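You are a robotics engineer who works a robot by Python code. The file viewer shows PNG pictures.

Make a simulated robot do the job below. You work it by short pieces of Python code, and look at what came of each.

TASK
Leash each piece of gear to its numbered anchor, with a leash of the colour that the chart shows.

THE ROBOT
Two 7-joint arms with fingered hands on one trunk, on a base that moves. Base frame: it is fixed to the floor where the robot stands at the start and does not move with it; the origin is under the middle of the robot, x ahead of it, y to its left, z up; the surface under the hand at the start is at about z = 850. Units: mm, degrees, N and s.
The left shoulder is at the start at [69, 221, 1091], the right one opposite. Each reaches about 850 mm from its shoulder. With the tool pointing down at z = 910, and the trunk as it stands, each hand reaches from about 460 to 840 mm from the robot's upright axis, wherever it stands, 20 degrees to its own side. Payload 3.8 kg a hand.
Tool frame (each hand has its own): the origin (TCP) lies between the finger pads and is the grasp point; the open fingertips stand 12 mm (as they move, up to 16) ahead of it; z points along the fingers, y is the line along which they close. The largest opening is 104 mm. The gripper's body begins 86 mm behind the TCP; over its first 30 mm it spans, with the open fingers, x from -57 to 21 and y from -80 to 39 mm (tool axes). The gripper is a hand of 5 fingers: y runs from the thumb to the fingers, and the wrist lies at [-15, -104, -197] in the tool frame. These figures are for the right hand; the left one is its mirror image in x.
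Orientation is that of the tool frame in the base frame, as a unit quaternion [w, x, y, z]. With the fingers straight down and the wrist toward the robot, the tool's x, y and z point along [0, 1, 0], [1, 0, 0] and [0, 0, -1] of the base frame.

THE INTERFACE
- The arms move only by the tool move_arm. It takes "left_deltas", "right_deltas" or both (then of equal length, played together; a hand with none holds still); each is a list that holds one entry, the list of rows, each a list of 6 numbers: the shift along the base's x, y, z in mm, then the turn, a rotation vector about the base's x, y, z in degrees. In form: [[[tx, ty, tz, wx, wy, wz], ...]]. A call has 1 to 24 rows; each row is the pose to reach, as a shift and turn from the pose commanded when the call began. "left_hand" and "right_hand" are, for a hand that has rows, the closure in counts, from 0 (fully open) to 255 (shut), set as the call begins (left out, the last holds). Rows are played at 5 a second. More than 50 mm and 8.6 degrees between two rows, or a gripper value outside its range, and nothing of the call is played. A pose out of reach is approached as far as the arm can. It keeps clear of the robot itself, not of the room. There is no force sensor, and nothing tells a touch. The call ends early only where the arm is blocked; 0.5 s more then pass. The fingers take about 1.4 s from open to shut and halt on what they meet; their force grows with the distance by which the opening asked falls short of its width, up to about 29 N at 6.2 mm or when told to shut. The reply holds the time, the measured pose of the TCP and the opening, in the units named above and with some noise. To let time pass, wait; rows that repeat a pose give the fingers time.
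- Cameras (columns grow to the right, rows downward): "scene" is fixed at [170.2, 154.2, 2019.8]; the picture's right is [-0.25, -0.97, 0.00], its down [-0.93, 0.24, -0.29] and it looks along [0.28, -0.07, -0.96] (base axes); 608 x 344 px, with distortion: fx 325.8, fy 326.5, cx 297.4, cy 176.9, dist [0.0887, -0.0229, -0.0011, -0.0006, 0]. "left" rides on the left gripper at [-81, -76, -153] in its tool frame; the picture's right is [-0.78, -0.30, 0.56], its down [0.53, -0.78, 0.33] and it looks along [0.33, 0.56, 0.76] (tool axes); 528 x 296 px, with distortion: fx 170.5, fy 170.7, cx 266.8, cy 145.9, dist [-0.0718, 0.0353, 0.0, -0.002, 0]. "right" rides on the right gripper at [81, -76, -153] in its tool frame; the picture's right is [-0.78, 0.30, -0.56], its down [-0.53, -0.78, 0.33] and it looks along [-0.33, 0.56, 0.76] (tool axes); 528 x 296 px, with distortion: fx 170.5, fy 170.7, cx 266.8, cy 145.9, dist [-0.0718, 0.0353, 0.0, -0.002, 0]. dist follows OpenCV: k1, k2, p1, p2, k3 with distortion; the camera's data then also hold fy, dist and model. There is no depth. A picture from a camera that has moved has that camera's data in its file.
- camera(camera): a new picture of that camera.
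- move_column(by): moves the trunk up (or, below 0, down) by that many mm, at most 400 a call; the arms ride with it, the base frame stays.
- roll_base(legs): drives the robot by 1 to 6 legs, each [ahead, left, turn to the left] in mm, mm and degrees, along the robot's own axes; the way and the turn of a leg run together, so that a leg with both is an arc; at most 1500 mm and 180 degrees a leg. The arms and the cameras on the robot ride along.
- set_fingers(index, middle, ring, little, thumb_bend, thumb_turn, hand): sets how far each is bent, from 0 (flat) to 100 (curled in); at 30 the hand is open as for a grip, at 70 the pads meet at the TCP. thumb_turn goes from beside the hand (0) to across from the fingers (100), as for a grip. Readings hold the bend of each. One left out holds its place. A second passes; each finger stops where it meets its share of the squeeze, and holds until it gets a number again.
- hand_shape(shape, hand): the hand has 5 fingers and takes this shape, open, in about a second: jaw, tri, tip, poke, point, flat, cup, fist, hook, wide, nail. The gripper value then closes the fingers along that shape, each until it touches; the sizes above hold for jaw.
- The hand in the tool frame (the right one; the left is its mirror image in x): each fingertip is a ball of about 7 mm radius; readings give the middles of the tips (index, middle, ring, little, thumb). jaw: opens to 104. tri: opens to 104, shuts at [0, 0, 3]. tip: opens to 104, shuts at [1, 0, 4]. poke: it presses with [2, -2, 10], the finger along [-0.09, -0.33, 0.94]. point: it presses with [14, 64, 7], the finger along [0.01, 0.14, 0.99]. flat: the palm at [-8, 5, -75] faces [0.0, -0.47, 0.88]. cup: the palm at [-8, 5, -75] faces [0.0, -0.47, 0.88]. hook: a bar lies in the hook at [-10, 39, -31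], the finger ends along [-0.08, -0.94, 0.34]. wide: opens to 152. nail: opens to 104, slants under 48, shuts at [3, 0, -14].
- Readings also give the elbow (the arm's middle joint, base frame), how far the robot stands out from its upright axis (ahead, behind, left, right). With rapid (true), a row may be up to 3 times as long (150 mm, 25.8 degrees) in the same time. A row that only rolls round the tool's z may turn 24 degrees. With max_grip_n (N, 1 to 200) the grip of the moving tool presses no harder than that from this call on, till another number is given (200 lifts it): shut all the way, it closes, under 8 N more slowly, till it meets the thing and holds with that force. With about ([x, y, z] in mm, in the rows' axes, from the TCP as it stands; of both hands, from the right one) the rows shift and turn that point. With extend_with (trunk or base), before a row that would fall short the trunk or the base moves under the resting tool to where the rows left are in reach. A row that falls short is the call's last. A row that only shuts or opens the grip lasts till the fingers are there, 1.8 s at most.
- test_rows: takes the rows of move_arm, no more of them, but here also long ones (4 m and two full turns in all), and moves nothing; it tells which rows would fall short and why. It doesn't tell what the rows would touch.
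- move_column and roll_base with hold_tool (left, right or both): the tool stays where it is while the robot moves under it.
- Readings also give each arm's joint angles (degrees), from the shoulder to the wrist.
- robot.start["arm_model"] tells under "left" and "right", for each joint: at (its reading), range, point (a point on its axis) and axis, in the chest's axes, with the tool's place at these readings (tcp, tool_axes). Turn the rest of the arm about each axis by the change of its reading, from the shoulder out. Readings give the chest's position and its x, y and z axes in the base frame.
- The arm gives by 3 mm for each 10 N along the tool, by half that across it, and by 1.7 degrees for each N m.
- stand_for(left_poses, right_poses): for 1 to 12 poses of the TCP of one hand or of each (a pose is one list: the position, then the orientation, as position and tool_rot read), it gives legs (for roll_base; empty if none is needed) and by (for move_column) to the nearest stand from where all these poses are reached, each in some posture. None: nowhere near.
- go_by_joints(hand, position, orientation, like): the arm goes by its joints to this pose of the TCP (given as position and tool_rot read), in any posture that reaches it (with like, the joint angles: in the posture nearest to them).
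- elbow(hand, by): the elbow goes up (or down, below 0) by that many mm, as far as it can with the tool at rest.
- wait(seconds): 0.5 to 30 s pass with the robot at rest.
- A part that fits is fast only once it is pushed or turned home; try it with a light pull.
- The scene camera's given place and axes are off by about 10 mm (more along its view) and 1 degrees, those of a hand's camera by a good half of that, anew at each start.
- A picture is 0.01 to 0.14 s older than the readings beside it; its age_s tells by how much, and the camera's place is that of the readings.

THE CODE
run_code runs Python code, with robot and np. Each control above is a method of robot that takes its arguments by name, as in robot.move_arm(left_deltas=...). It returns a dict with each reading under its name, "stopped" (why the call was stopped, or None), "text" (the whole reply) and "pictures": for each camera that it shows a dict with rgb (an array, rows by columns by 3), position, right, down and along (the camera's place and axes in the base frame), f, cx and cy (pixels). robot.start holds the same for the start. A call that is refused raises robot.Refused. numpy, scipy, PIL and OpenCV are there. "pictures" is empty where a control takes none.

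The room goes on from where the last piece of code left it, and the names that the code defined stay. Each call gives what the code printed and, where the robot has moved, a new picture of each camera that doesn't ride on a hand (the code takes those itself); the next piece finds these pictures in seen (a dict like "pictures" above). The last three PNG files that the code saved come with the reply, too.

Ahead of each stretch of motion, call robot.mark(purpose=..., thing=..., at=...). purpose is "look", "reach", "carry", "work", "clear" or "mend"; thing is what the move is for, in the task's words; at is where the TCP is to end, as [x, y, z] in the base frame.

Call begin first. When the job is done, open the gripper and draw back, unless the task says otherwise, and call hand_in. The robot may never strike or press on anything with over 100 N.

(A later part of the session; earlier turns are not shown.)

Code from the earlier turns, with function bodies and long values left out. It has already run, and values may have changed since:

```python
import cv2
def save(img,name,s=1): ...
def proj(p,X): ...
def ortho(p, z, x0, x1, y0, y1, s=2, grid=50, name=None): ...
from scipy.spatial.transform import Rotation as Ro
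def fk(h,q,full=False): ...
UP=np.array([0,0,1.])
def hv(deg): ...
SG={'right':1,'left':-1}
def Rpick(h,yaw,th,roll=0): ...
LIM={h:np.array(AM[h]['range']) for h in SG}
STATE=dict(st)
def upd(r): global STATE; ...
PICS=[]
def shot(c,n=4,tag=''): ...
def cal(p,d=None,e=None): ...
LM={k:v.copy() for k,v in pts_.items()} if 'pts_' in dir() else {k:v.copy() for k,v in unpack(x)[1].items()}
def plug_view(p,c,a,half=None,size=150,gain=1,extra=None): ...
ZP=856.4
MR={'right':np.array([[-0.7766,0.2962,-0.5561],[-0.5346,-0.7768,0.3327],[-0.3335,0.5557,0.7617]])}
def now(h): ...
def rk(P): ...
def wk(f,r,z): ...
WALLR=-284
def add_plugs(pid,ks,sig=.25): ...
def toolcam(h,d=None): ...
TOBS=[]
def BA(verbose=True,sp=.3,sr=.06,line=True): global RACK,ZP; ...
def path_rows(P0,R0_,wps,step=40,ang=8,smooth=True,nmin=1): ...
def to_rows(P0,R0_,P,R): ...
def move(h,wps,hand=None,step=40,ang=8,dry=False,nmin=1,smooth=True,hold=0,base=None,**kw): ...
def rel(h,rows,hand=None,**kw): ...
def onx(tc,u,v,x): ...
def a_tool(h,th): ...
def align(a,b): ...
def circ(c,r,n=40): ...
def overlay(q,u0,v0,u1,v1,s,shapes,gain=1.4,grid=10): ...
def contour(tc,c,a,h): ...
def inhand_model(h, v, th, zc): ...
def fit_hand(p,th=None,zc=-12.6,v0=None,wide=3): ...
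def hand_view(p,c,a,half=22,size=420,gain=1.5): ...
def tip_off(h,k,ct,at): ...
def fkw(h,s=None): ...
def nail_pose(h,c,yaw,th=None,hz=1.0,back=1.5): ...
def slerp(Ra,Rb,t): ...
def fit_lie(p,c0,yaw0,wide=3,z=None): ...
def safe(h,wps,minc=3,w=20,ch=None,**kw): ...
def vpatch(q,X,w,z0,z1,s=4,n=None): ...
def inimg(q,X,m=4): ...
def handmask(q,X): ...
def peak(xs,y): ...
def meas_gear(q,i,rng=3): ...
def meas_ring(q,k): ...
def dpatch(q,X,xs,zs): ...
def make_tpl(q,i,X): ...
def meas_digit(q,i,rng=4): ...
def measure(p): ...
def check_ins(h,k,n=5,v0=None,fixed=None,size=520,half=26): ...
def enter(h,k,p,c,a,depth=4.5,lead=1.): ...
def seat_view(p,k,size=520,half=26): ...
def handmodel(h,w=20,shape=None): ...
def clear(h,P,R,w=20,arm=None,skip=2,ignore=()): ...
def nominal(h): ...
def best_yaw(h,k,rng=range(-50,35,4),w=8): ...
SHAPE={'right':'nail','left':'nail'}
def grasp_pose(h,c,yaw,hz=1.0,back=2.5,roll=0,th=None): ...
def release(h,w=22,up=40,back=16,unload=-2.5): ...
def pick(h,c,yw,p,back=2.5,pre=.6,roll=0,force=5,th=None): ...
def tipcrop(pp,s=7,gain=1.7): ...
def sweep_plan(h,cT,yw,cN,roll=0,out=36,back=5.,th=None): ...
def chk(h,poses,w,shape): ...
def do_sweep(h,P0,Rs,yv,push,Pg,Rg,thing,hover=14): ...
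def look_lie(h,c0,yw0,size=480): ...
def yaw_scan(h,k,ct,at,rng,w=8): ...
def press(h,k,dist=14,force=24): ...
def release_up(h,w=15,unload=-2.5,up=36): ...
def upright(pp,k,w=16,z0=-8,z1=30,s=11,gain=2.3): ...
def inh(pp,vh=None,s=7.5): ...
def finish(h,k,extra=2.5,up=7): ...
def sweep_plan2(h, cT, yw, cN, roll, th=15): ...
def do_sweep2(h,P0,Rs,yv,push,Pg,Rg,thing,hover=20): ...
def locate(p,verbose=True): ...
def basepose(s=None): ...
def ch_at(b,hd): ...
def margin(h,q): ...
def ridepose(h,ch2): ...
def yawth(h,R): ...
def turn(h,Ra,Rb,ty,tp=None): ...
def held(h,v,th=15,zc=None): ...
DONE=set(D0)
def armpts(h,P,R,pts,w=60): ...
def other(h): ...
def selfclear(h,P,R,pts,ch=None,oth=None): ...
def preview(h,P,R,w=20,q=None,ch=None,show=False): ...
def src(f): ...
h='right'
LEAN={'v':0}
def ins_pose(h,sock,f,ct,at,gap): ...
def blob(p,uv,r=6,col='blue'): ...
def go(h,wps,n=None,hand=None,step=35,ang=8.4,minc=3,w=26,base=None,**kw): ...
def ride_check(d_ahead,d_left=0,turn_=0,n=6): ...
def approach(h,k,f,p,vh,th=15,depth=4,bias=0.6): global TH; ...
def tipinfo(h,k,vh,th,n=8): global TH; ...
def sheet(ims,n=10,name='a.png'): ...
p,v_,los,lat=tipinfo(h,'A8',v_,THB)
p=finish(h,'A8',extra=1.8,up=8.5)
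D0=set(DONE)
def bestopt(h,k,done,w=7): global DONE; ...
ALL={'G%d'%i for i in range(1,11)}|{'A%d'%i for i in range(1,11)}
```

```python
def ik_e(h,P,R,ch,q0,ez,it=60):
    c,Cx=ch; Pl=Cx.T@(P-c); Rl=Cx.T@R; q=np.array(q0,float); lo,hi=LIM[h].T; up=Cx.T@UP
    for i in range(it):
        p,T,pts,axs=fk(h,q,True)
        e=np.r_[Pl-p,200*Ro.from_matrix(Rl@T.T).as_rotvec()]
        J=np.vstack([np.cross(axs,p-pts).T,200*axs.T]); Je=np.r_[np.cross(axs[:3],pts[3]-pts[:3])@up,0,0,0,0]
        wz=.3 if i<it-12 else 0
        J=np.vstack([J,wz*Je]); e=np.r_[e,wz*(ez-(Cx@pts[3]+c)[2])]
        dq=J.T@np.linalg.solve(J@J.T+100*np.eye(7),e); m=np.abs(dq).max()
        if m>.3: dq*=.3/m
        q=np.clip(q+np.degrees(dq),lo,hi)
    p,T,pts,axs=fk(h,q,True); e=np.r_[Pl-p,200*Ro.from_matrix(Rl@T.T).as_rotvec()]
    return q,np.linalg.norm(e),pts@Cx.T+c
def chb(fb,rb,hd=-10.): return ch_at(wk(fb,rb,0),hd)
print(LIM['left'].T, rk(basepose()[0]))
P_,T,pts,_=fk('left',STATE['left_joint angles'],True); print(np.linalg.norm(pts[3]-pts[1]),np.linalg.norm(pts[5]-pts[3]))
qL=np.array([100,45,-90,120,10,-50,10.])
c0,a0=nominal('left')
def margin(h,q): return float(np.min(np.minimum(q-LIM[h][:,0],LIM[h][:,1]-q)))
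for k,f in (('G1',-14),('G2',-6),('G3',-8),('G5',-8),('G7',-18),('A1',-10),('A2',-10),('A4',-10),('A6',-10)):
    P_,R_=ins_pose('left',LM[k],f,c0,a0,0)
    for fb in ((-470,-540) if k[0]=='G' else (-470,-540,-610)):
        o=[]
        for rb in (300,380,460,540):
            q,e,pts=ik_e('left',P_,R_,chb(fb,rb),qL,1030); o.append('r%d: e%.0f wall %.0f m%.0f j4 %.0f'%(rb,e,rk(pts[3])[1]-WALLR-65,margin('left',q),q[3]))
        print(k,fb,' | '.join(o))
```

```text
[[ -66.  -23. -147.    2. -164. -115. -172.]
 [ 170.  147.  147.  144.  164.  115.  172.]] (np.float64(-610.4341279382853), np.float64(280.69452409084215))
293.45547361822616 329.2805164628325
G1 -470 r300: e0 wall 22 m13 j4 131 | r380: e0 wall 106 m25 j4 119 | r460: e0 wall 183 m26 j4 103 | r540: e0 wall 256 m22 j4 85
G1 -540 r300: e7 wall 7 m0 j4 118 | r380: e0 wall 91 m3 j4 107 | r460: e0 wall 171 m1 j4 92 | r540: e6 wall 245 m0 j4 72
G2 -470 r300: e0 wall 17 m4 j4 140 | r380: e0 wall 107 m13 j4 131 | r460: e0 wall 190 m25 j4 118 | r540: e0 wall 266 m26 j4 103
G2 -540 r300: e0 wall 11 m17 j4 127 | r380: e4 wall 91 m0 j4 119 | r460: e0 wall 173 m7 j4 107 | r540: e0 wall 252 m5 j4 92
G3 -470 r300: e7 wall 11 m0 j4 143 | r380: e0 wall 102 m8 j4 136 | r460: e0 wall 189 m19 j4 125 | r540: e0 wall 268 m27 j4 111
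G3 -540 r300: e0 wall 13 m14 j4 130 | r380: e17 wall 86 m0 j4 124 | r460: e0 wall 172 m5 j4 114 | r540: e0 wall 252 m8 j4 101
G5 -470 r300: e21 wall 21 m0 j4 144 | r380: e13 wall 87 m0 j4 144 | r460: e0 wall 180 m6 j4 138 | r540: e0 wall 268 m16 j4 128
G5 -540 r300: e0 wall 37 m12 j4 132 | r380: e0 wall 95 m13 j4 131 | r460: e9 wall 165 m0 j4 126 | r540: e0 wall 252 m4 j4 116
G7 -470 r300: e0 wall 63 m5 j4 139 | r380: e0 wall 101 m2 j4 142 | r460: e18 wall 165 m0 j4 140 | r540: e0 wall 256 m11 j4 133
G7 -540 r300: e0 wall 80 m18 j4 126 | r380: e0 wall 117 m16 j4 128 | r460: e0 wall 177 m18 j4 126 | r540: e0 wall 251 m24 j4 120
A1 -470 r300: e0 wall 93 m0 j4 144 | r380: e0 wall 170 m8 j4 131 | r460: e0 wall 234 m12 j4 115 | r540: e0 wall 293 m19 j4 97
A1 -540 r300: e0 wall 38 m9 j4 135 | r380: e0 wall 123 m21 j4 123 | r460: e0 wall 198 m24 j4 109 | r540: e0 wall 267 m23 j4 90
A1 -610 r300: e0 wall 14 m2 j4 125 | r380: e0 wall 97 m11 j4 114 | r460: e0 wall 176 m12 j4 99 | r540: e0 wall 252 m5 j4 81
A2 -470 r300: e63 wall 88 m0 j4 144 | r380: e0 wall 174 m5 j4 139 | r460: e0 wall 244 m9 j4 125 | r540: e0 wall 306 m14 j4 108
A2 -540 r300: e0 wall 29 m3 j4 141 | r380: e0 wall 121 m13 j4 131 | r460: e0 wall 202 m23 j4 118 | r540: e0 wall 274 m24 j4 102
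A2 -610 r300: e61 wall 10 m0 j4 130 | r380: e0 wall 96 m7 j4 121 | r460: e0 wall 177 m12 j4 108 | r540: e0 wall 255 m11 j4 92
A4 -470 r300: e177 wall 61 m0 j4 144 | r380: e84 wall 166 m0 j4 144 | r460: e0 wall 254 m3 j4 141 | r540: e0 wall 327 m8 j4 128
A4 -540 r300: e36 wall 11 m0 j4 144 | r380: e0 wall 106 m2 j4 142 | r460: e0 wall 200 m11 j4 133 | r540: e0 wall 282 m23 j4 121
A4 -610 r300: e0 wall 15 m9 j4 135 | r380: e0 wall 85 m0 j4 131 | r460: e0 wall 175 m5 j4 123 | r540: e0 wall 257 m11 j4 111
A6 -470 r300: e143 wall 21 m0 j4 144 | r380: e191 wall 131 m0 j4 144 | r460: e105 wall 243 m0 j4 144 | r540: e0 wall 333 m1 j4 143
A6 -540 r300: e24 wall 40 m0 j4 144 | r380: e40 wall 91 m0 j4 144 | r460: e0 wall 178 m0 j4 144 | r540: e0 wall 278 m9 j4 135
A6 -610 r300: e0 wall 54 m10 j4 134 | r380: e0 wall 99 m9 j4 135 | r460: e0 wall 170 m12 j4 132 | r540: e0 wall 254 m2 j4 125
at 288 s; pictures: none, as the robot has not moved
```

```python
qP=np.array([95,15,-80,60,45,-75,70.])
for nm,cc,yy in (('o1',LM['o1'],-44),('o2',LM['o2'],-45),('o3',LM['o3'],12),('o4',LM['o4'],12),('y2a',LM['y2a'],-85),('y2b',LM['y2b'],-85),('b2a',LM['b2a'],-95),('b2b',LM['b2b'],-95),('B',wk(130,50,ZP),-40),('B',wk(130,200,ZP),-40),('B',wk(130,330,ZP),-40)):
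    P_,R_=grasp_pose('left',cc,yy,hz=.9,back=5)
    for fb in (-420,-470,-540):
        o=[]
        for rb in (300,380,460,540):
            q,e,pts=ik_e('left',P_,R_,chb(fb,rb),qP,1090); o.append('r%d: e%.0f w%.0f m%.0f j4 %.0f j6 %.0f'%(rb,e,rk(pts[3])[1]-WALLR-65,margin('left',q),q[3],q[5]))
        print(nm,np.round(rk(cc)),fb,' | '.join(o))
```

```text
o1 [310.   3.] -420 r300: e0 w143 m44 j4 66 j6 -66 | r380: e0 w198 m43 j4 62 j6 -60 | r460: e0 w268 m40 j4 53 j6 -52 | r540: e0 w367 m25 j4 32 j6 -43
o1 [310.   3.] -470 r300: e0 w209 m35 j4 41 j6 -58 | r380: e0 w272 m29 j4 34 j6 -51 | r460: e7 w360 m0 j4 17 j6 -42 | r540: e40 w392 m0 j4 25 j6 -35
o1 [310.   3.] -540 r300: e58 w264 m0 j4 23 j6 -45 | r380: e63 w333 m4 j4 8 j6 -45 | r460: e95 w384 m4 j4 7 j6 -42 | r540: e126 w413 m0 j4 20 j6 -34
o2 [256.  -1.] -420 r300: e0 w97 m44 j4 85 j6 -71 | r380: e0 w152 m45 j4 81 j6 -64 | r460: e0 w219 m44 j4 74 j6 -56 | r540: e0 w299 m41 j4 60 j6 -49
o2 [256.  -1.] -470 r300: e0 w136 m44 j4 68 j6 -66 | r380: e0 w191 m43 j4 64 j6 -59 | r460: e0 w262 m40 j4 54 j6 -52 | r540: e0 w359 m27 j4 34 j6 -43
o2 [256.  -1.] -540 r300: e0 w247 m17 j4 27 j6 -51 | r380: e2 w324 m0 j4 11 j6 -46 | r460: e26 w372 m5 j4 7 j6 -44 | r540: e61 w425 m3 j4 5 j6 -41
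o3 [ 300. -103.] -420 r300: e12 w257 m0 j4 19 j6 -81 | r380: e24 w300 m0 j4 20 j6 -75 | r460: e55 w371 m2 j4 6 j6 -72 | r540: e113 w427 m2 j4 4 j6 -67
o3 [ 300. -103.] -470 r300: e70 w255 m0 j4 24 j6 -76 | r380: e84 w300 m0 j4 24 j6 -70 | r460: e148 w361 m0 j4 19 j6 -67 | r540: e194 w440 m0 j4 2 j6 -68
o3 [ 300. -103.] -540 r300: e211 w299 m0 j4 2 j6 -81 | r380: e231 w349 m0 j4 2 j6 -77 | r460: e273 w373 m0 j4 19 j6 -67 | r540: e294 w425 m0 j4 19 j6 -61
o4 [313. -79.] -420 r300: e21 w269 m0 j4 19 j6 -82 | r380: e31 w332 m1 j4 7 j6 -78 | r460: e63 w384 m2 j4 5 j6 -73 | r540: e114 w440 m0 j4 2 j6 -69
o4 [313. -79.] -470 r300: e87 w268 m0 j4 24 j6 -76 | r380: e120 w322 m0 j4 20 j6 -73 | r460: e158 w373 m0 j4 19 j6 -68 | r540: e208 w425 m0 j4 19 j6 -64
o4 [313. -79.] -540 r300: e111 w277 m0 j4 2 j6 -75 | r380: e245 w359 m0 j4 2 j6 -78 | r460: e269 w410 m0 j4 2 j6 -74 | r540: e296 w435 m0 j4 19 j6 -62
y2a [230.  28.] -420 r300: e0 w62 m45 j4 91 j6 -46 | r380: e0 w126 m44 j4 85 j6 -42 | r460: e0 w200 m43 j4 74 j6 -40 | r540: e0 w285 m40 j4 57 j6 -40
y2a [230.  28.] -470 r300: e0 w94 m44 j4 76 j6 -44 | r380: e0 w158 m43 j4 69 j6 -40 | r460: e0 w236 m41 j4 56 j6 -39 | r540: e0 w344 m21 j4 30 j6 -42
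y2a [230.  28.] -540 r300: e0 w168 m38 j4 46 j6 -39 | r380: e0 w248 m26 j4 33 j6 -38 | r460: e16 w329 m3 j4 19 j6 -40 | r540: e47 w402 m0 j4 6 j6 -46
y2b [204.  37.] -420 r300: e0 w51 m45 j4 99 j6 -48 | r380: e0 w115 m44 j4 93 j6 -43 | r460: e0 w188 m43 j4 83 j6 -40 | r540: e0 w269 m42 j4 69 j6 -40
y2b [204.  37.] -470 r300: e0 w79 m45 j4 85 j6 -45 | r380: e0 w141 m44 j4 79 j6 -42 | r460: e0 w214 m43 j4 68 j6 -39 | r540: e0 w302 m38 j4 50 j6 -40
y2b [204.  37.] -540 r300: e0 w135 m42 j4 60 j6 -41 | r380: e0 w201 m40 j4 52 j6 -39 | r460: e0 w293 m27 j4 34 j6 -39 | r540: e24 w371 m4 j4 24 j6 -40
b2a [371. 205.] -420 r300: e0 w316 m0 j4 20 j6 -37 | r380: e0 w341 m14 j4 26 j6 -37 | r460: e1 w414 m0 j4 11 j6 -43 | r540: e18 w443 m3 j4 19 j6 -41
b2a [371. 205.] -470 r300: e42 w326 m4 j4 9 j6 -38 | r380: e41 w380 m2 j4 4 j6 -42 | r460: e45 w423 m1 j4 6 j6 -42 | r540: e60 w448 m2 j4 19 j6 -38
b2a [371. 205.] -540 r300: e99 w327 m17 j4 19 j6 -46 | r380: e97 w378 m17 j4 19 j6 -47 | r460: e102 w431 m0 j4 2 j6 -40 | r540: e114 w483 m0 j4 2 j6 -41
b2b [344. 206.] -420 r300: e0 w241 m38 j4 46 j6 -40 | r380: e0 w276 m39 j4 48 j6 -39 | r460: e0 w331 m37 j4 44 j6 -39 | r540: e0 w415 m22 j4 30 j6 -40
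b2b [344. 206.] -470 r300: e21 w314 m1 j4 19 j6 -36 | r380: e17 w358 m1 j4 19 j6 -37 | r460: e24 w393 m2 j4 24 j6 -35 | r540: e37 w436 m3 j4 25 j6 -36
b2b [344. 206.] -540 r300: e77 w328 m17 j4 20 j6 -49 | r380: e75 w377 m17 j4 19 j6 -50 | r460: e80 w428 m0 j4 2 j6 -43 | r540: e93 w479 m0 j4 2 j6 -44
B [130.  50.] -420 r300: e0 w65 m26 j4 117 j6 -89 | r380: e0 w113 m28 j4 116 j6 -81 | r460: e0 w176 m32 j4 112 j6 -72 | r540: e0 w249 m39 j4 103 j6 -63
B [130.  50.] -470 r300: e0 w86 m30 j4 105 j6 -85 | r380: e0 w132 m37 j4 104 j6 -78 | r460: e0 w192 m44 j4 100 j6 -70 | r540: e0 w263 m43 j4 92 j6 -62
B [130.  50.] -540 r300: e0 w125 m36 j4 86 j6 -79 | r380: e0 w170 m43 j4 85 j6 -72 | r460: e0 w228 m44 j4 80 j6 -65 | r540: e0 w297 m43 j4 71 j6 -58
B [130. 200.] -420 r300: e0 w170 m16 j4 107 j6 -99 | r380: e0 w187 m21 j4 114 j6 -94 | r460: e0 w220 m27 j4 117 j6 -88 | r540: e0 w270 m28 j4 116 j6 -80
B [130. 200.] -470 r300: e0 w188 m21 j4 96 j6 -94 | r380: e0 w208 m25 j4 102 j6 -90 | r460: e0 w241 m31 j4 105 j6 -84 | r540: e0 w289 m38 j4 104 j6 -77
B [130. 200.] -540 r300: e0 w226 m29 j4 76 j6 -86 | r380: e0 w246 m32 j4 83 j6 -83 | r460: e0 w279 m37 j4 86 j6 -78 | r540: e0 w326 m43 j4 85 j6 -72
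B [130. 330.] -420 r300: e0 w291 m14 j4 88 j6 -101 | r380: e0 w294 m15 j4 101 j6 -100 | r460: e0 w305 m18 j4 110 j6 -97 | r540: e0 w327 m23 j4 115 j6 -92
B [130. 330.] -470 r300: e0 w308 m19 j4 76 j6 -96 | r380: e0 w311 m20 j4 89 j6 -95 | r460: e0 w324 m23 j4 98 j6 -92 | r540: e0 w348 m27 j4 104 j6 -88
B [130. 330.] -540 r300: e0 w353 m17 j4 52 j6 -86 | r380: e0 w350 m28 j4 69 j6 -87 | r460: e0 w362 m30 j4 79 j6 -85 | r540: e0 w387 m34 j4 84 j6 -81
at 288 s; pictures: none, as the robot has not moved
```

```python
cand=[]
X=np.array([680,280,ZP])
for x in PICS:
    if x['cam']!='scene':
        q=cal(x)
        d=X-q['position']
        if d@q['along']>0 and inimg(q,X,25) and not handmask(q,X): cand.append((np.linalg.norm(d)/np.sqrt(max(-d[2]/np.linalg.norm(d),.05)),x['id'],x['cam']))
cand.sort(); print(cand[:10])
ims=[ortho(cal(PICS[i]),ZP-3,590,790,170,350,s=4.2,grid=0) for _,i,_ in cand[:4]]
sheet([np.clip(i*1.7,0,255).astype(np.uint8) for i in ims],2)
```

```text
[(np.float64(312.40853042755094), 105, 'right'), (np.float64(312.40853042755094), 107, 'right'), (np.float64(324.2736778707567), 111, 'right'), (np.float64(324.52376447108975), 110, 'right'), (np.float64(325.9264856790234), 109, 'right'), (np.float64(336.03301317774515), 108, 'right'), (np.float64(336.91023320057445), 112, 'right'), (np.float64(357.6956569714875), 103, 'right'), (np.float64(440.46638926216315), 49, 'right'), (np.float64(441.8314114791845), 53, 'right')]
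at 288 s; pictures: a.png
```

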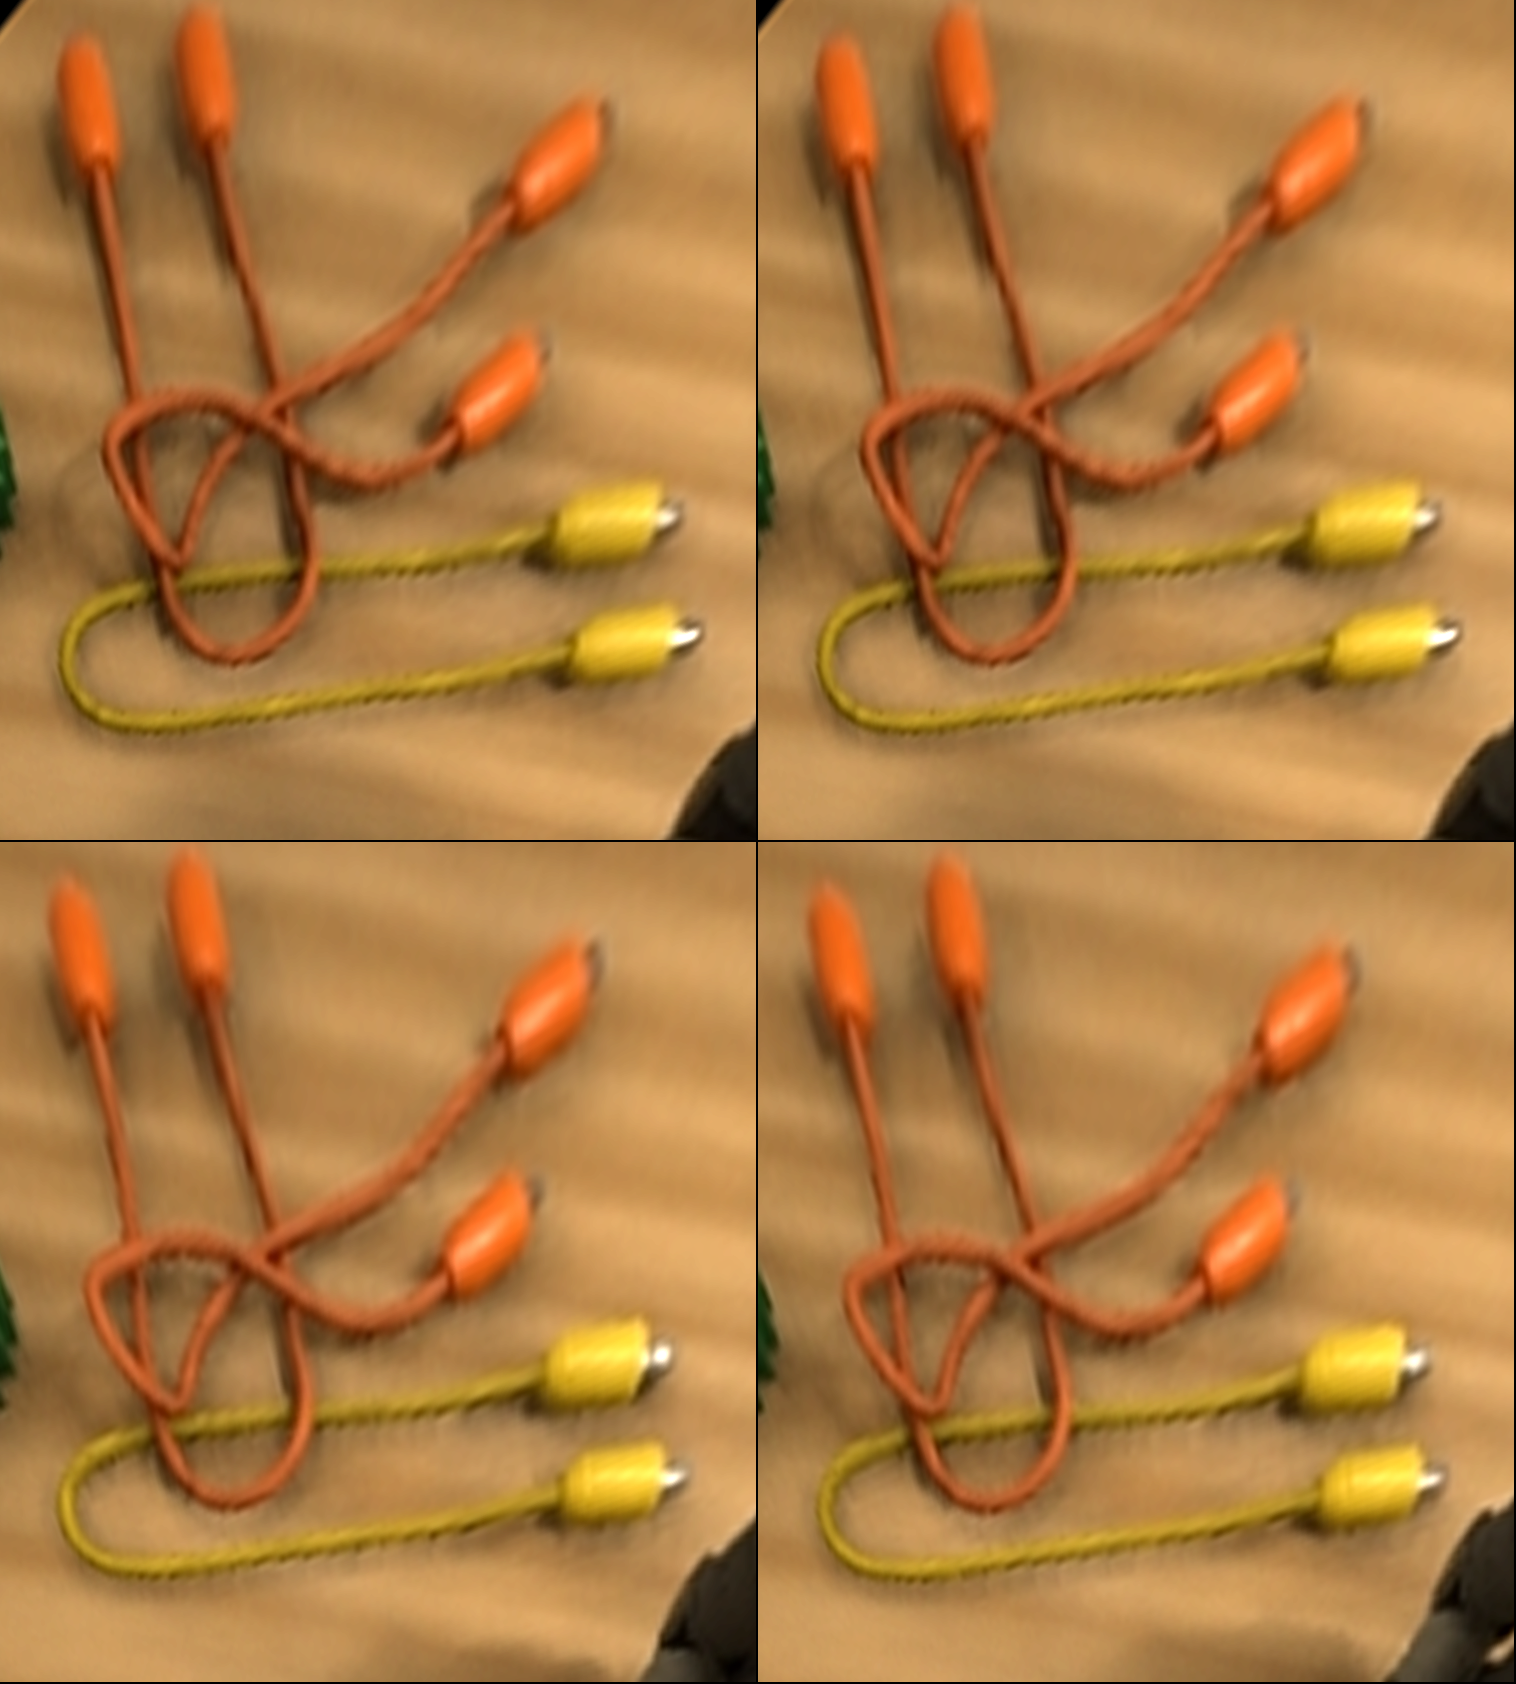

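```python
def chb(fb,rb,hd=-10.,dz=0):
    c,Cx=ch_at(wk(fb,rb,0),hd); return c+UP*dz,Cx
def evalstand(h,poses,fb,rb,hd,dz,verbose=False):
    ch=chb(fb,rb,hd,dz); worst=1e9; out=[]
    for nm,(P_,R_),q0,ez in poses:
        q,e,pts=ik_e(h,P_,R_,ch,q0,ez+dz*.7,it=36); m=margin(h,q); wl=rk(pts[3])[1]-WALLR-65
        s=min(m,(q[3]-14)*.6,(wl-40)/4)-e*2; worst=min(worst,s); out.append((nm,round(e),q.round().astype(int).tolist(),round(wl),int(pts[3][2])))
        if worst<-15 and not verbose: break
    if verbose:
        for o in out: print('   ',o)
    return worst
def leash_poses(h,cc,yy,g,fg,a,fa,B):
    c0,a0=nominal(h)
    return [('pick',grasp_pose(h,cc,yy,hz=.9,back=5),qP,1080),(a,ins_pose(h,LM[a],fa,c0,a0,0),qL,1030),(g,ins_pose(h,LM[g],fg,c0,a0,0),qL,1040),('B',grasp_pose(h,B,-30,hz=.9,back=5),qP,1090)]
import time,itertools
t0=time.time()
SETS={'Q':leash_poses('left',LM['o2'],-45,'G7',-18,'A6',-14,wk(135,310,ZP)),'P':leash_poses('left',LM['o4'],12,'G1',-14,'A2',-10,wk(135,10,ZP)),'Y':leash_poses('left',LM['y2b'],-85,'G5',-8,'A4',-10,wk(135,90,ZP)),'B':leash_poses('left',LM['b2b'],-95,'G2',-6,'A1',-14,wk(135,50,ZP))}
for nm,ps_ in SETS.items():
    for dz in (0,100):
        res=sorted([(evalstand('left',ps_,fb,rb,hd,dz),fb,rb,hd) for fb in (-420,-460,-500,-540) for rb in (300,370,440,510) for hd in (-10,-30)],reverse=True)
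        print(nm,dz,[(round(r_[0]),)+r_[1:] for r_ in res[:3]],round(time.time()-t0))
```

```text
Q 0 [(-16, -500, 510, -10), (-37, -540, 300, -10), (-41, -540, 440, -10)] 1
Q 100 [(6, -500, 370, -10), (3, -540, 300, -30), (2, -500, 300, -10)] 3
P 0 [(-40, -420, 510, -30), (-42, -420, 300, -10), (-58, -460, 440, -30)] 4
P 100 [(-27, -460, 300, -30), (-32, -420, 300, -30), (-53, -460, 370, -30)] 4
Y 0 [(14, -500, 510, -10), (8, -540, 440, -10), (5, -460, 510, -10)] 6
Y 100 [(14, -540, 370, -10), (0, -540, 370, -30), (0, -540, 440, -30)] 8
B 0 [(10, -420, 510, -10), (3, -420, 440, -10), (-12, -420, 370, -10)] 9
B 100 [(7, -420, 440, -10), (0, -420, 370, -10), (0, -500, 300, -30)] 10
at 288 s; pictures: none, as the robot has not moved
```

```python
h='right'
r=release_up(h,w=15,unload=-1.8,up=38)
p=shot(h,5); locate(p)
P_,R_=now(h); b,hd,_=basepose()
def rb_(x,y,z): b,hd,_=basepose(); return np.r_[b[:2],0]+hv(hd)*x+hv(hd+90)*y+UP*z
Pk=rb_(500,-340,1120); Rk=Rpick(h,150,-45)
W=[(P_+[-12,-12,50],turn(h,R_,Rk,.1,.1)),((P_+Pk)/2+UP*50,turn(h,R_,Rk,.5,.5)),(Pk,Rk)]
move(h,W,dry=2,step=45)
sheet([upright(p,'A8'),seat_view(p,'A8',418),cv2.resize(p['rgb'],None,fx=1.7,fy=1.7,interpolation=cv2.INTER_CUBIC)])
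```

```text
right at [274.4 -32.6 935.6] moved [-7.7  1.3 39.7] [ 0.  -0.   0.1] w 15.3 tips [3.3, 13.9, -13.9] [2.4, -15.4, -15.0] t 290.2
locate ['G3', 'G5', 'N5', 'G6', 'N6', 'N7', 'G8', 'N8', 'N9', 'G10', 'N10'] rms 0.22 shift [-0.9  0.8  0.8] prior [ 0.5  1.1 -0.1]
0 [265. -47. 975.] [ 115.   65. -115.  144.   -0.  -46.   11.] 8.2 [(60.5, 'plugA8', 2), (62.9, 'plugA9', 14)] [ -80. -389. 1114.]
1 [ 260.  -74. 1006.] [ 120.   72. -109.  144.   18.  -42.    1.] 24.5 [(92.6, 'plugA8', 3), (95.2, 'plugA10', 15)] [-117. -400. 1117.]
2 [ 255. -108. 1033.] [ 123.   80. -104.  144.   39.  -40.  -13.] 15.9 [(119.2, 'plugA9', 3), (122.1, 'plugA10', 14)] [-153. -406. 1114.]
3 [ 251. -144. 1058.] [125.  85. -97. 143.  59. -41. -27.] 0.0 [(145.9, 'plugA10', 2), (149.2, 'plugG10', 2)] [-179. -407. 1109.]
4 [ 246. -182. 1080.] [125.  88. -91. 138.  76. -44. -38.] 0.0 [(165.2, 'plugG10', 3), (169.9, 'plugA10', 3)] [-197. -407. 1105.]
5 [ 238. -222. 1094.] [124.  91. -86. 133.  88. -50. -46.] 0.0 [(185.9, 'plugG10', 3), (195.4, 'plugA10', 3)] [-210. -406. 1103.]
6 [ 231. -264. 1107.] [123.  92. -81. 126.  97. -56. -51.] 0.0 [(212.7, 'plugG10', 3), (215.6, 'gearbox', 2)] [-216. -406. 1102.]
7 [ 223. -305. 1120.] [122.  92. -77. 118. 103. -63. -55.] 0.0 [(227.7, 'gearbox', 2), (244.2, 'plugG10', 5)] [-216. -406. 1104.]
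8 rows (((60.5, 'plugA8', 2), 0), np.float64(24.5), array([122.,  92., -77., 118., 103., -63., -55.]))
at 290 s; pictures: scene, a.png
```

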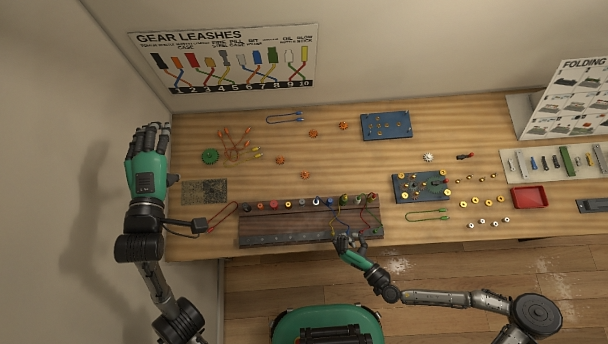

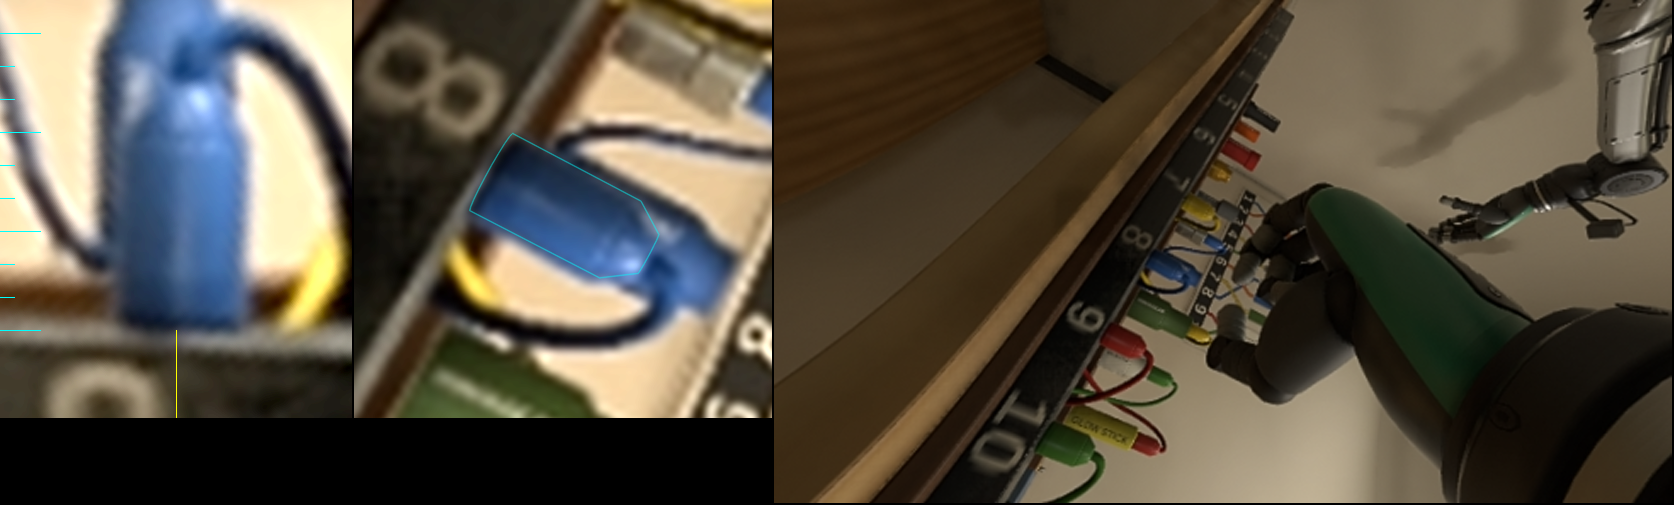

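```python
P_,R_=now(h)
Pk=rb_(580,-340,1130); Rk=Rpick(h,140,-35)
W=[(P_+[14,-8,55],turn(h,R_,Rk,.15,.15)),(rb_(575,-190,1085),turn(h,R_,Rk,.55,.55)),(Pk,Rk)]
robot.mark(purpose='clear',thing='blue leash',at=Pk.round(0).tolist())
r=go(h,W,step=45,w=15)
def leg_to(fb,rb,hd1=-10.):
    b,hd,_=basepose(); d=wk(fb,rb,0)-np.r_[b[:2],0]; dt=hd1-hd; m=hd+dt/2
    k=1 if abs(dt)<1e-3 else np.radians(dt/2)/np.sin(np.radians(dt/2))
    return [float(round(d@hv(m)*k,1)),float(round(d@hv(m+90)*k,1)),float(round(dt,1))]
lg=leg_to(-495,420,basepose()[1]); print(lg); rc=ride_check(*lg); print(rc)
assert min(x[0] for o in rc for x in o)>25
Pg,Rg=grasp_pose('left',LM['o2'],-45,hz=.9,back=5)
robot.mark(purpose='reach',thing='orange leash plug',at=Pg.round(0).tolist())
r=upd(robot.roll_base(legs=[lg])); print(r['robot x, y, heading'],rk(basepose()[0]))
h='left'; pl=shot(h,6); save(pl['rgb'],'b.png',2)
```

```text
preview 9 (59.0, 'plugA8', 2) 0 0.0 [122.  72. -79.  97.  96. -70. -44.]
right at [ 299.8 -319.5 1131.6] err [-1.7 -0.8  1.6] [ 0.5 -0.2  0.5] w 15.4 q [149, 71, -111, 97, 105, -62, -45] elbow [-138.1, -393.7, 1171.1] t 292.6
[113.2, -141.1, 0.0]
[[(216.8, 'gearbox', 0), (107.2, 'side', 100)], [(216.7, 'gearbox', 15), (130.5, 'side', 100)], [(216.6, 'gearbox', 15), (153.8, 'side', 100)], [(216.8, 'gearbox', 0), (177.1, 'side', 100)], [(216.8, 'gearbox', 0), (198.4, 'rail', 100)], [(217.6, 'gearbox', 0), (191.3, 'rail', 100)]]
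[-124.5, -46.3, -9.8] (np.float64(-493.15902573996317), np.float64(422.7375515319207))
at 295 s; pictures: scene, b.png
```

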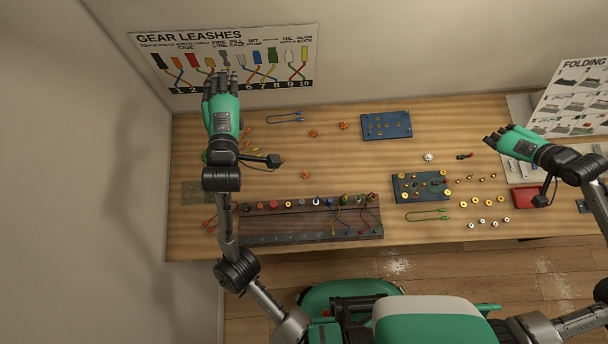

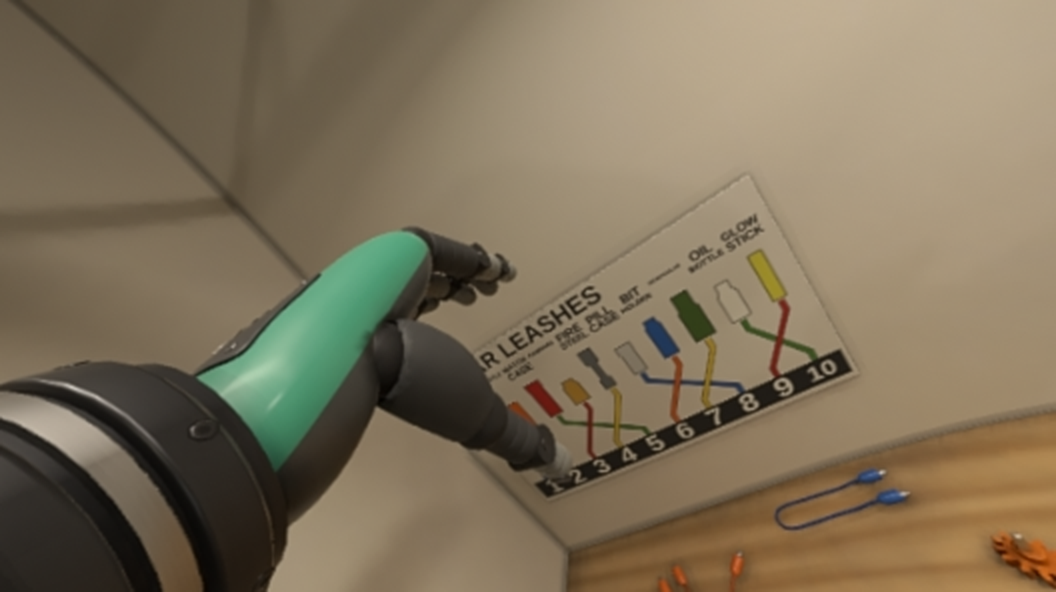

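```python
print([(x['id'],x['cam'],x['state'].get('right_shape'),x['state'].get('right_grip_width')) for x in PICS[:12]])
print(TOBS)
def virt(p,f=400,W=1300,H=800,c=(520,330)):
    # view in the nominal right-camera axes, left mirrored, rotation-corrected
    h=p['cam']; tc=toolcam(h); uu,vv=np.meshgrid(np.arange(W),np.arange(H))
    D=np.stack([(uu-c[0])/f,(vv-c[1])/f,np.ones_like(uu)],-1)@MR['right']*[SG[h],1,1]
    uv=proj(tc,tc['position']+D*100).astype(np.float32)
    return cv2.remap(p['rgb'],uv[...,0],uv[...,1],cv2.INTER_CUBIC)
vr=virt(PICS[2]); vl=virt(pl)
g=lambda i:np.clip(255*(i/255.*1.8)**.7,0,255).astype(np.uint8)
sheet([g(vr)[200:720,420:1250],g(vl)[200:720,420:1250]],2)
print(PICS[2]['state']['right_fingertips'],STATE['left_fingertips'],toolcam('right')['position'],toolcam('left')['position'])
```

```text
[(0, 'scene', 'jaw', 103.5), (1, 'left', 'jaw', 103.5), (2, 'right', 'jaw', 103.5), (3, 'left', 'tip', 103.2), (4, 'right', 'tip', 103.2), (5, 'scene', 'tip', 103.2), (6, 'right', 'tip', 103.9), (7, 'left', 'tip', 103.9), (8, 'right', 'tip', 23.8), (9, 'right', 'tip', 14.9), (10, 'right', 'tip', 7.0), (11, 'right', 'nail', 96.0)]
[('right', array([  0. , -59.3,   2. ]), array([246.073, 234.952]), 0.6), ('right', array([ 6.3, 58.3,  3. ]), array([274.422, 133.871]), 0.6), ('left', array([  0. , -59.3,   2. ]), array([278.125, 229.031]), 0.6), ('left', array([-6.3, 58.3,  3. ]), array([252.263, 135.198]), 0.6)]
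[[6.8, 58.1, 3.3], [-10.6, 59.2, 3.8], [-27.6, 59.5, -0.3], [-42.6, 57.1, -18.5], [-0.2, -58.8, 2.3]] [[-6.2, 58.0, 2.7], [11.1, 59.6, 3.9], [28.0, 59.3, -0.1], [42.4, 57.3, -19.0], [-0.1, -58.9, 2.0]] [  77.198  -74.303 -149.805] [ -88.617  -83.145 -153.902]
at 295 s; pictures: a.png
```

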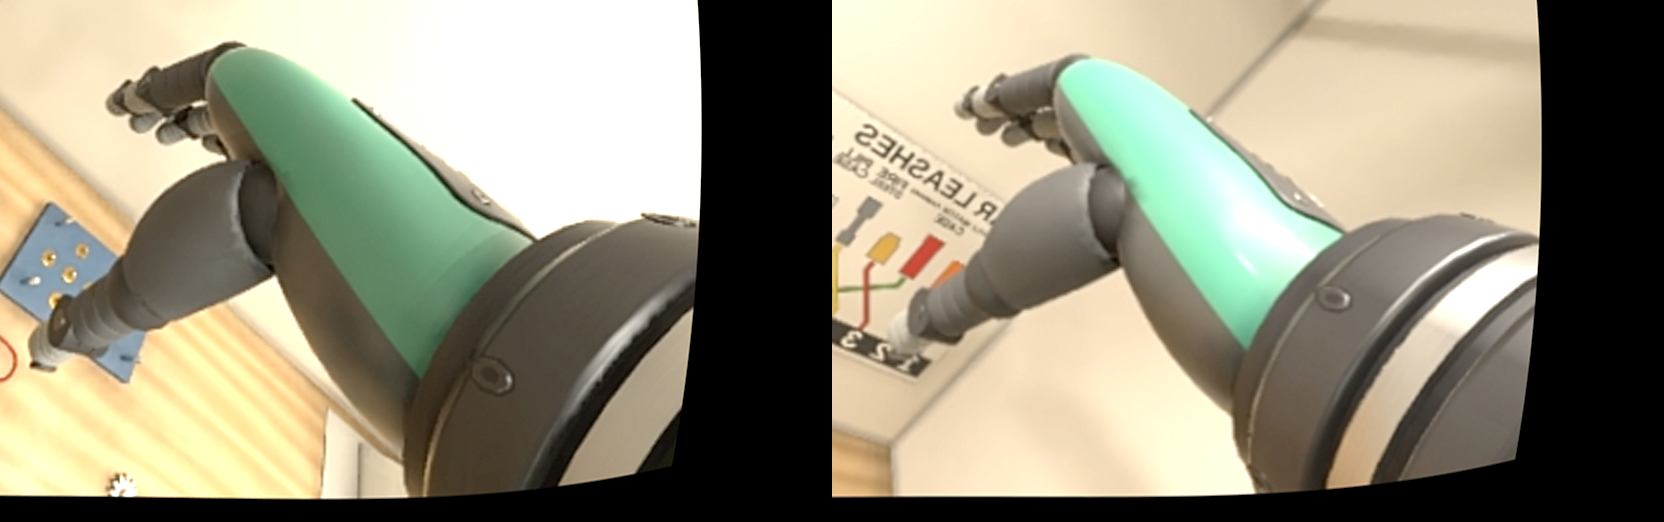

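```python
h='left'; SHAPE[h]='nail'
P_,R_=now(h); print(P_,yawth(h,R_))
Pg,Rg=grasp_pose(h,LM['o2'],-45,hz=.9,back=5); print(Pg)
W=[(np.array([630,215,1200.]),slerp(R_,Rg,[.4])[0]),(np.array([670,228,1060.]),slerp(R_,Rg,[.8])[0]),(Pg+[-6,0,125],slerp(R_,Rg,[.96])[0]),(Pg+UP*60,Rg),(Pg+UP*15,Rg)]
P,R=move(h,W,dry=2,step=40)
print(robot.test_rows(left_deltas=[to_rows(P_,R_,P,R)])['text'])
```

```text
[ 584.956  204.183 1334.086] (np.float64(-99.86979692895801), np.float64(-0.043610104457551584))
[687.362 238.275 842.729]
0 [ 597.  207. 1298.] [100.  44. -27.  80.  43. -77.  17.] 0.0 [(178.9, 'rail', 100), (195.8, 'board', 100)] [ 231.  314. 1110.]
1 [ 609.  210. 1263.] [ 97.  45. -29.  80.  39. -78.  24.] 0.0 [(169.2, 'rail', 100), (185.8, 'board', 100)] [ 231.  315. 1099.]
2 [ 621.  213. 1227.] [ 95.  45. -31.  80.  37. -79.  30.] 0.0 [(160.7, 'rail', 100), (177.2, 'board', 100)] [ 232.  314. 1091.]
3 [ 632.  216. 1191.] [ 93.  44. -33.  78.  34. -80.  37.] 0.0 [(152.9, 'rail', 100), (168.9, 'wall', 7)] [ 234.  311. 1083.]
4 [ 643.  219. 1155.] [ 92.  43. -35.  76.  32. -81.  42.] 0.0 [(145.5, 'rail', 100), (157.3, 'wall', 7)] [ 236.  306. 1076.]
5 [ 653.  223. 1118.] [ 91.  42. -36.  72.  31. -82.  47.] 0.0 [(138.7, 'rail', 100), (146.5, 'wall', 7)] [ 239.  300. 1071.]
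6 [ 663.  226. 1082.] [ 90.  40. -38.  67.  30. -83.  51.] 0.0 [(132.6, 'rail', 100), (136.7, 'wall', 7)] [ 244.  291. 1067.]
7 [ 671.  230. 1045.] [ 89.  38. -39.  63.  29. -82.  55.] 0.0 [(125.8, 'rail', 100), (129.5, 'wall', 7)] [ 247.  283. 1061.]
8 [ 676.  234. 1008.] [ 87.  37. -40.  59.  29. -81.  58.] 0.0 [(117.4, 'rail', 100), (125.2, 'wall', 7)] [ 248.  278. 1053.]
9 [681. 237. 971.] [ 86.  36. -41.  55.  29. -79.  61.] 0.0 [(109.4, 'rail', 100), (121.9, 'wall', 7)] [ 249.  272. 1045.]
10 [684. 238. 933.] [ 83.  35. -42.  53.  29. -76.  63.] 0.0 [(89.0, 'table', 15), (94.2, 'ob4', 39)] [ 249.  268. 1034.]
11 [687. 238. 896.] [ 81.  34. -42.  50.  28. -73.  65.] 0.0 [(51.9, 'table', 15), (62.3, 'ob4', 39)] [ 247.  264. 1022.]
12 [687. 238. 858.] [ 78.  34. -43.  49.  28. -69.  66.] 0.0 [(14.1, 'table', 15), (40.4, 'ob4', 39)] [ 244.  263. 1009.]
13 rows (((14.1, 'table', 15), 12), np.float64(0.0), array([ 78.,  34., -43.,  49.,  28., -69.,  66.]))
every row is in reach
left fingertips at the last pose, as now bent (base frame): [[731.0, 278.0, 857.0], [720.0, 290.0, 852.0], [709.0, 303.0, 852.0], [693.0, 315.0, 866.0], [644.0, 200.0, 857.0]]
at 295 s; pictures: scene
```

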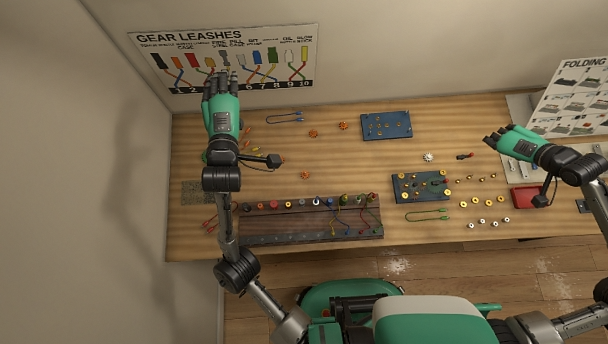

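```python
r=upd(robot.hand_shape(shape='nail',hand=h))
r=go(h,W,n=8,step=40,hand=200)
pl1=shot(h,6); save(pl1['rgb'],'b.png',2); print(STATE['left_fingertips'])
```

```text
preview 8 (125.8, 'rail', 100) 7 0.0 [ 89.  38. -39.  62.  29. -82.  55.]
left at [ 671.4  227.3 1046.4] err [ 0.3 -2.4  1.1] [-0.1 -0.  -0.1] w 22.0 q [87, 35, -32, 61, 23, -84, 52] elbow [250.3, 269.7, 1051.7] t 297.8
[[-2.9, 15.4, -14.6], [8.8, -3.7, -47.8], [25.2, -7.1, -55.6], [36.3, -8.0, -62.2], [-1.3, -18.5, -14.7]]
at 298 s; pictures: scene, b.png
```

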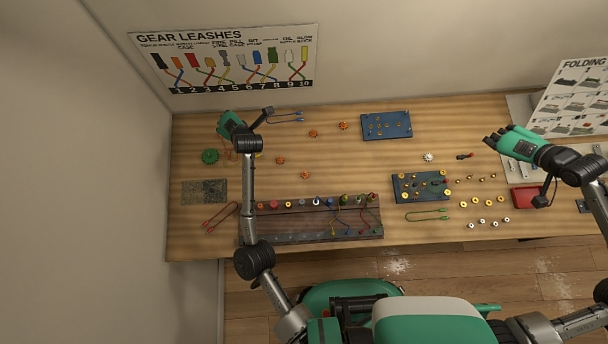

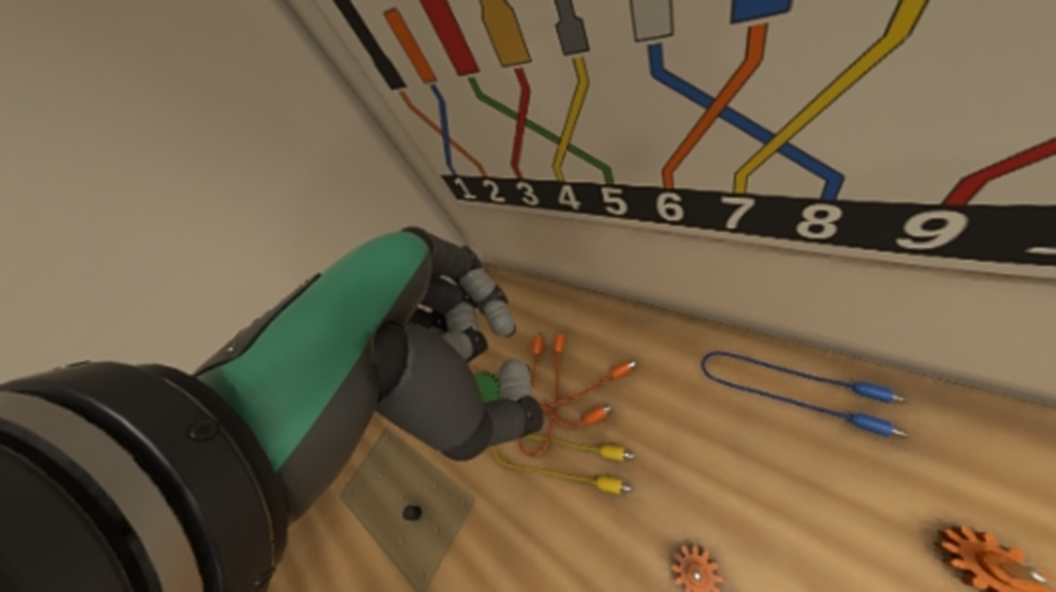

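```python
YW={'o1':-44,'o2':-45,'o3':12,'o4':12,'y2a':-85,'y2b':-85,'b2a':-95,'b2b':-95}
r=go(h,[(Pg+[-6,0,135],slerp(R_,Rg,[.96])[0]),(Pg+UP*68,Rg)],step=35)
pl2=shot(h,6); ims=[]
for x in (pl1,pl2):
    for k in YW:
        q=cal(x)
        if inimg(q,LM[k],14) and not handmask(q,LM[k]):
            c,yw=fit_lie(x,LM[k],YW[k]); print(x['id'],k,(c-LM[k]).round(1),round(yw)); ims.append(plug_view(q,c,hv(yw),size=230,gain=1.4)); x.setdefault('lie',{})[k]=(c,yw)
sheet(ims,8); save(pl2['rgb'],'b.png',2)
```

```text
preview 4 (67.1, 'table', 15) 3 0.0 [ 80.  31. -35.  49.  22. -75.  61.]
left at [687.7 239.9 911.7] err [0.3 1.6 1. ] [ 0.4 -0.1  0.1] w 22.8 q [80, 30, -32, 49, 20, -76, 60] elbow [252.2, 250.1, 1016.3] t 299.3
163 o1 [-0.  -1.3  0.1] -39
163 o2 [-1.1 -3.9  0.1] -52
163 o3 [ 1.9 -2.   0. ] 11
163 o4 [ 1.3 -2.8 -0. ] 13
163 y2a [-0.  -5.   0.2] -84
163 y2b [ 0.3 -4.7  0.2] -84
163 b2a [-1.3 -1.3 -0.2] -98
163 b2b [-1.4 -1.4 -0.2] -97
164 o1 [ 1.4 -2.3  0.1] -46
164 o2 [ 1.3 -2.7  0.1] -46
164 o4 [ 2.7 -2.1 -0. ] 14
164 y2a [ 1.1 -4.7  0.2] -85
164 y2b [ 1.  -4.1  0.2] -85
at 299 s; pictures: scene, a.png, b.png
```

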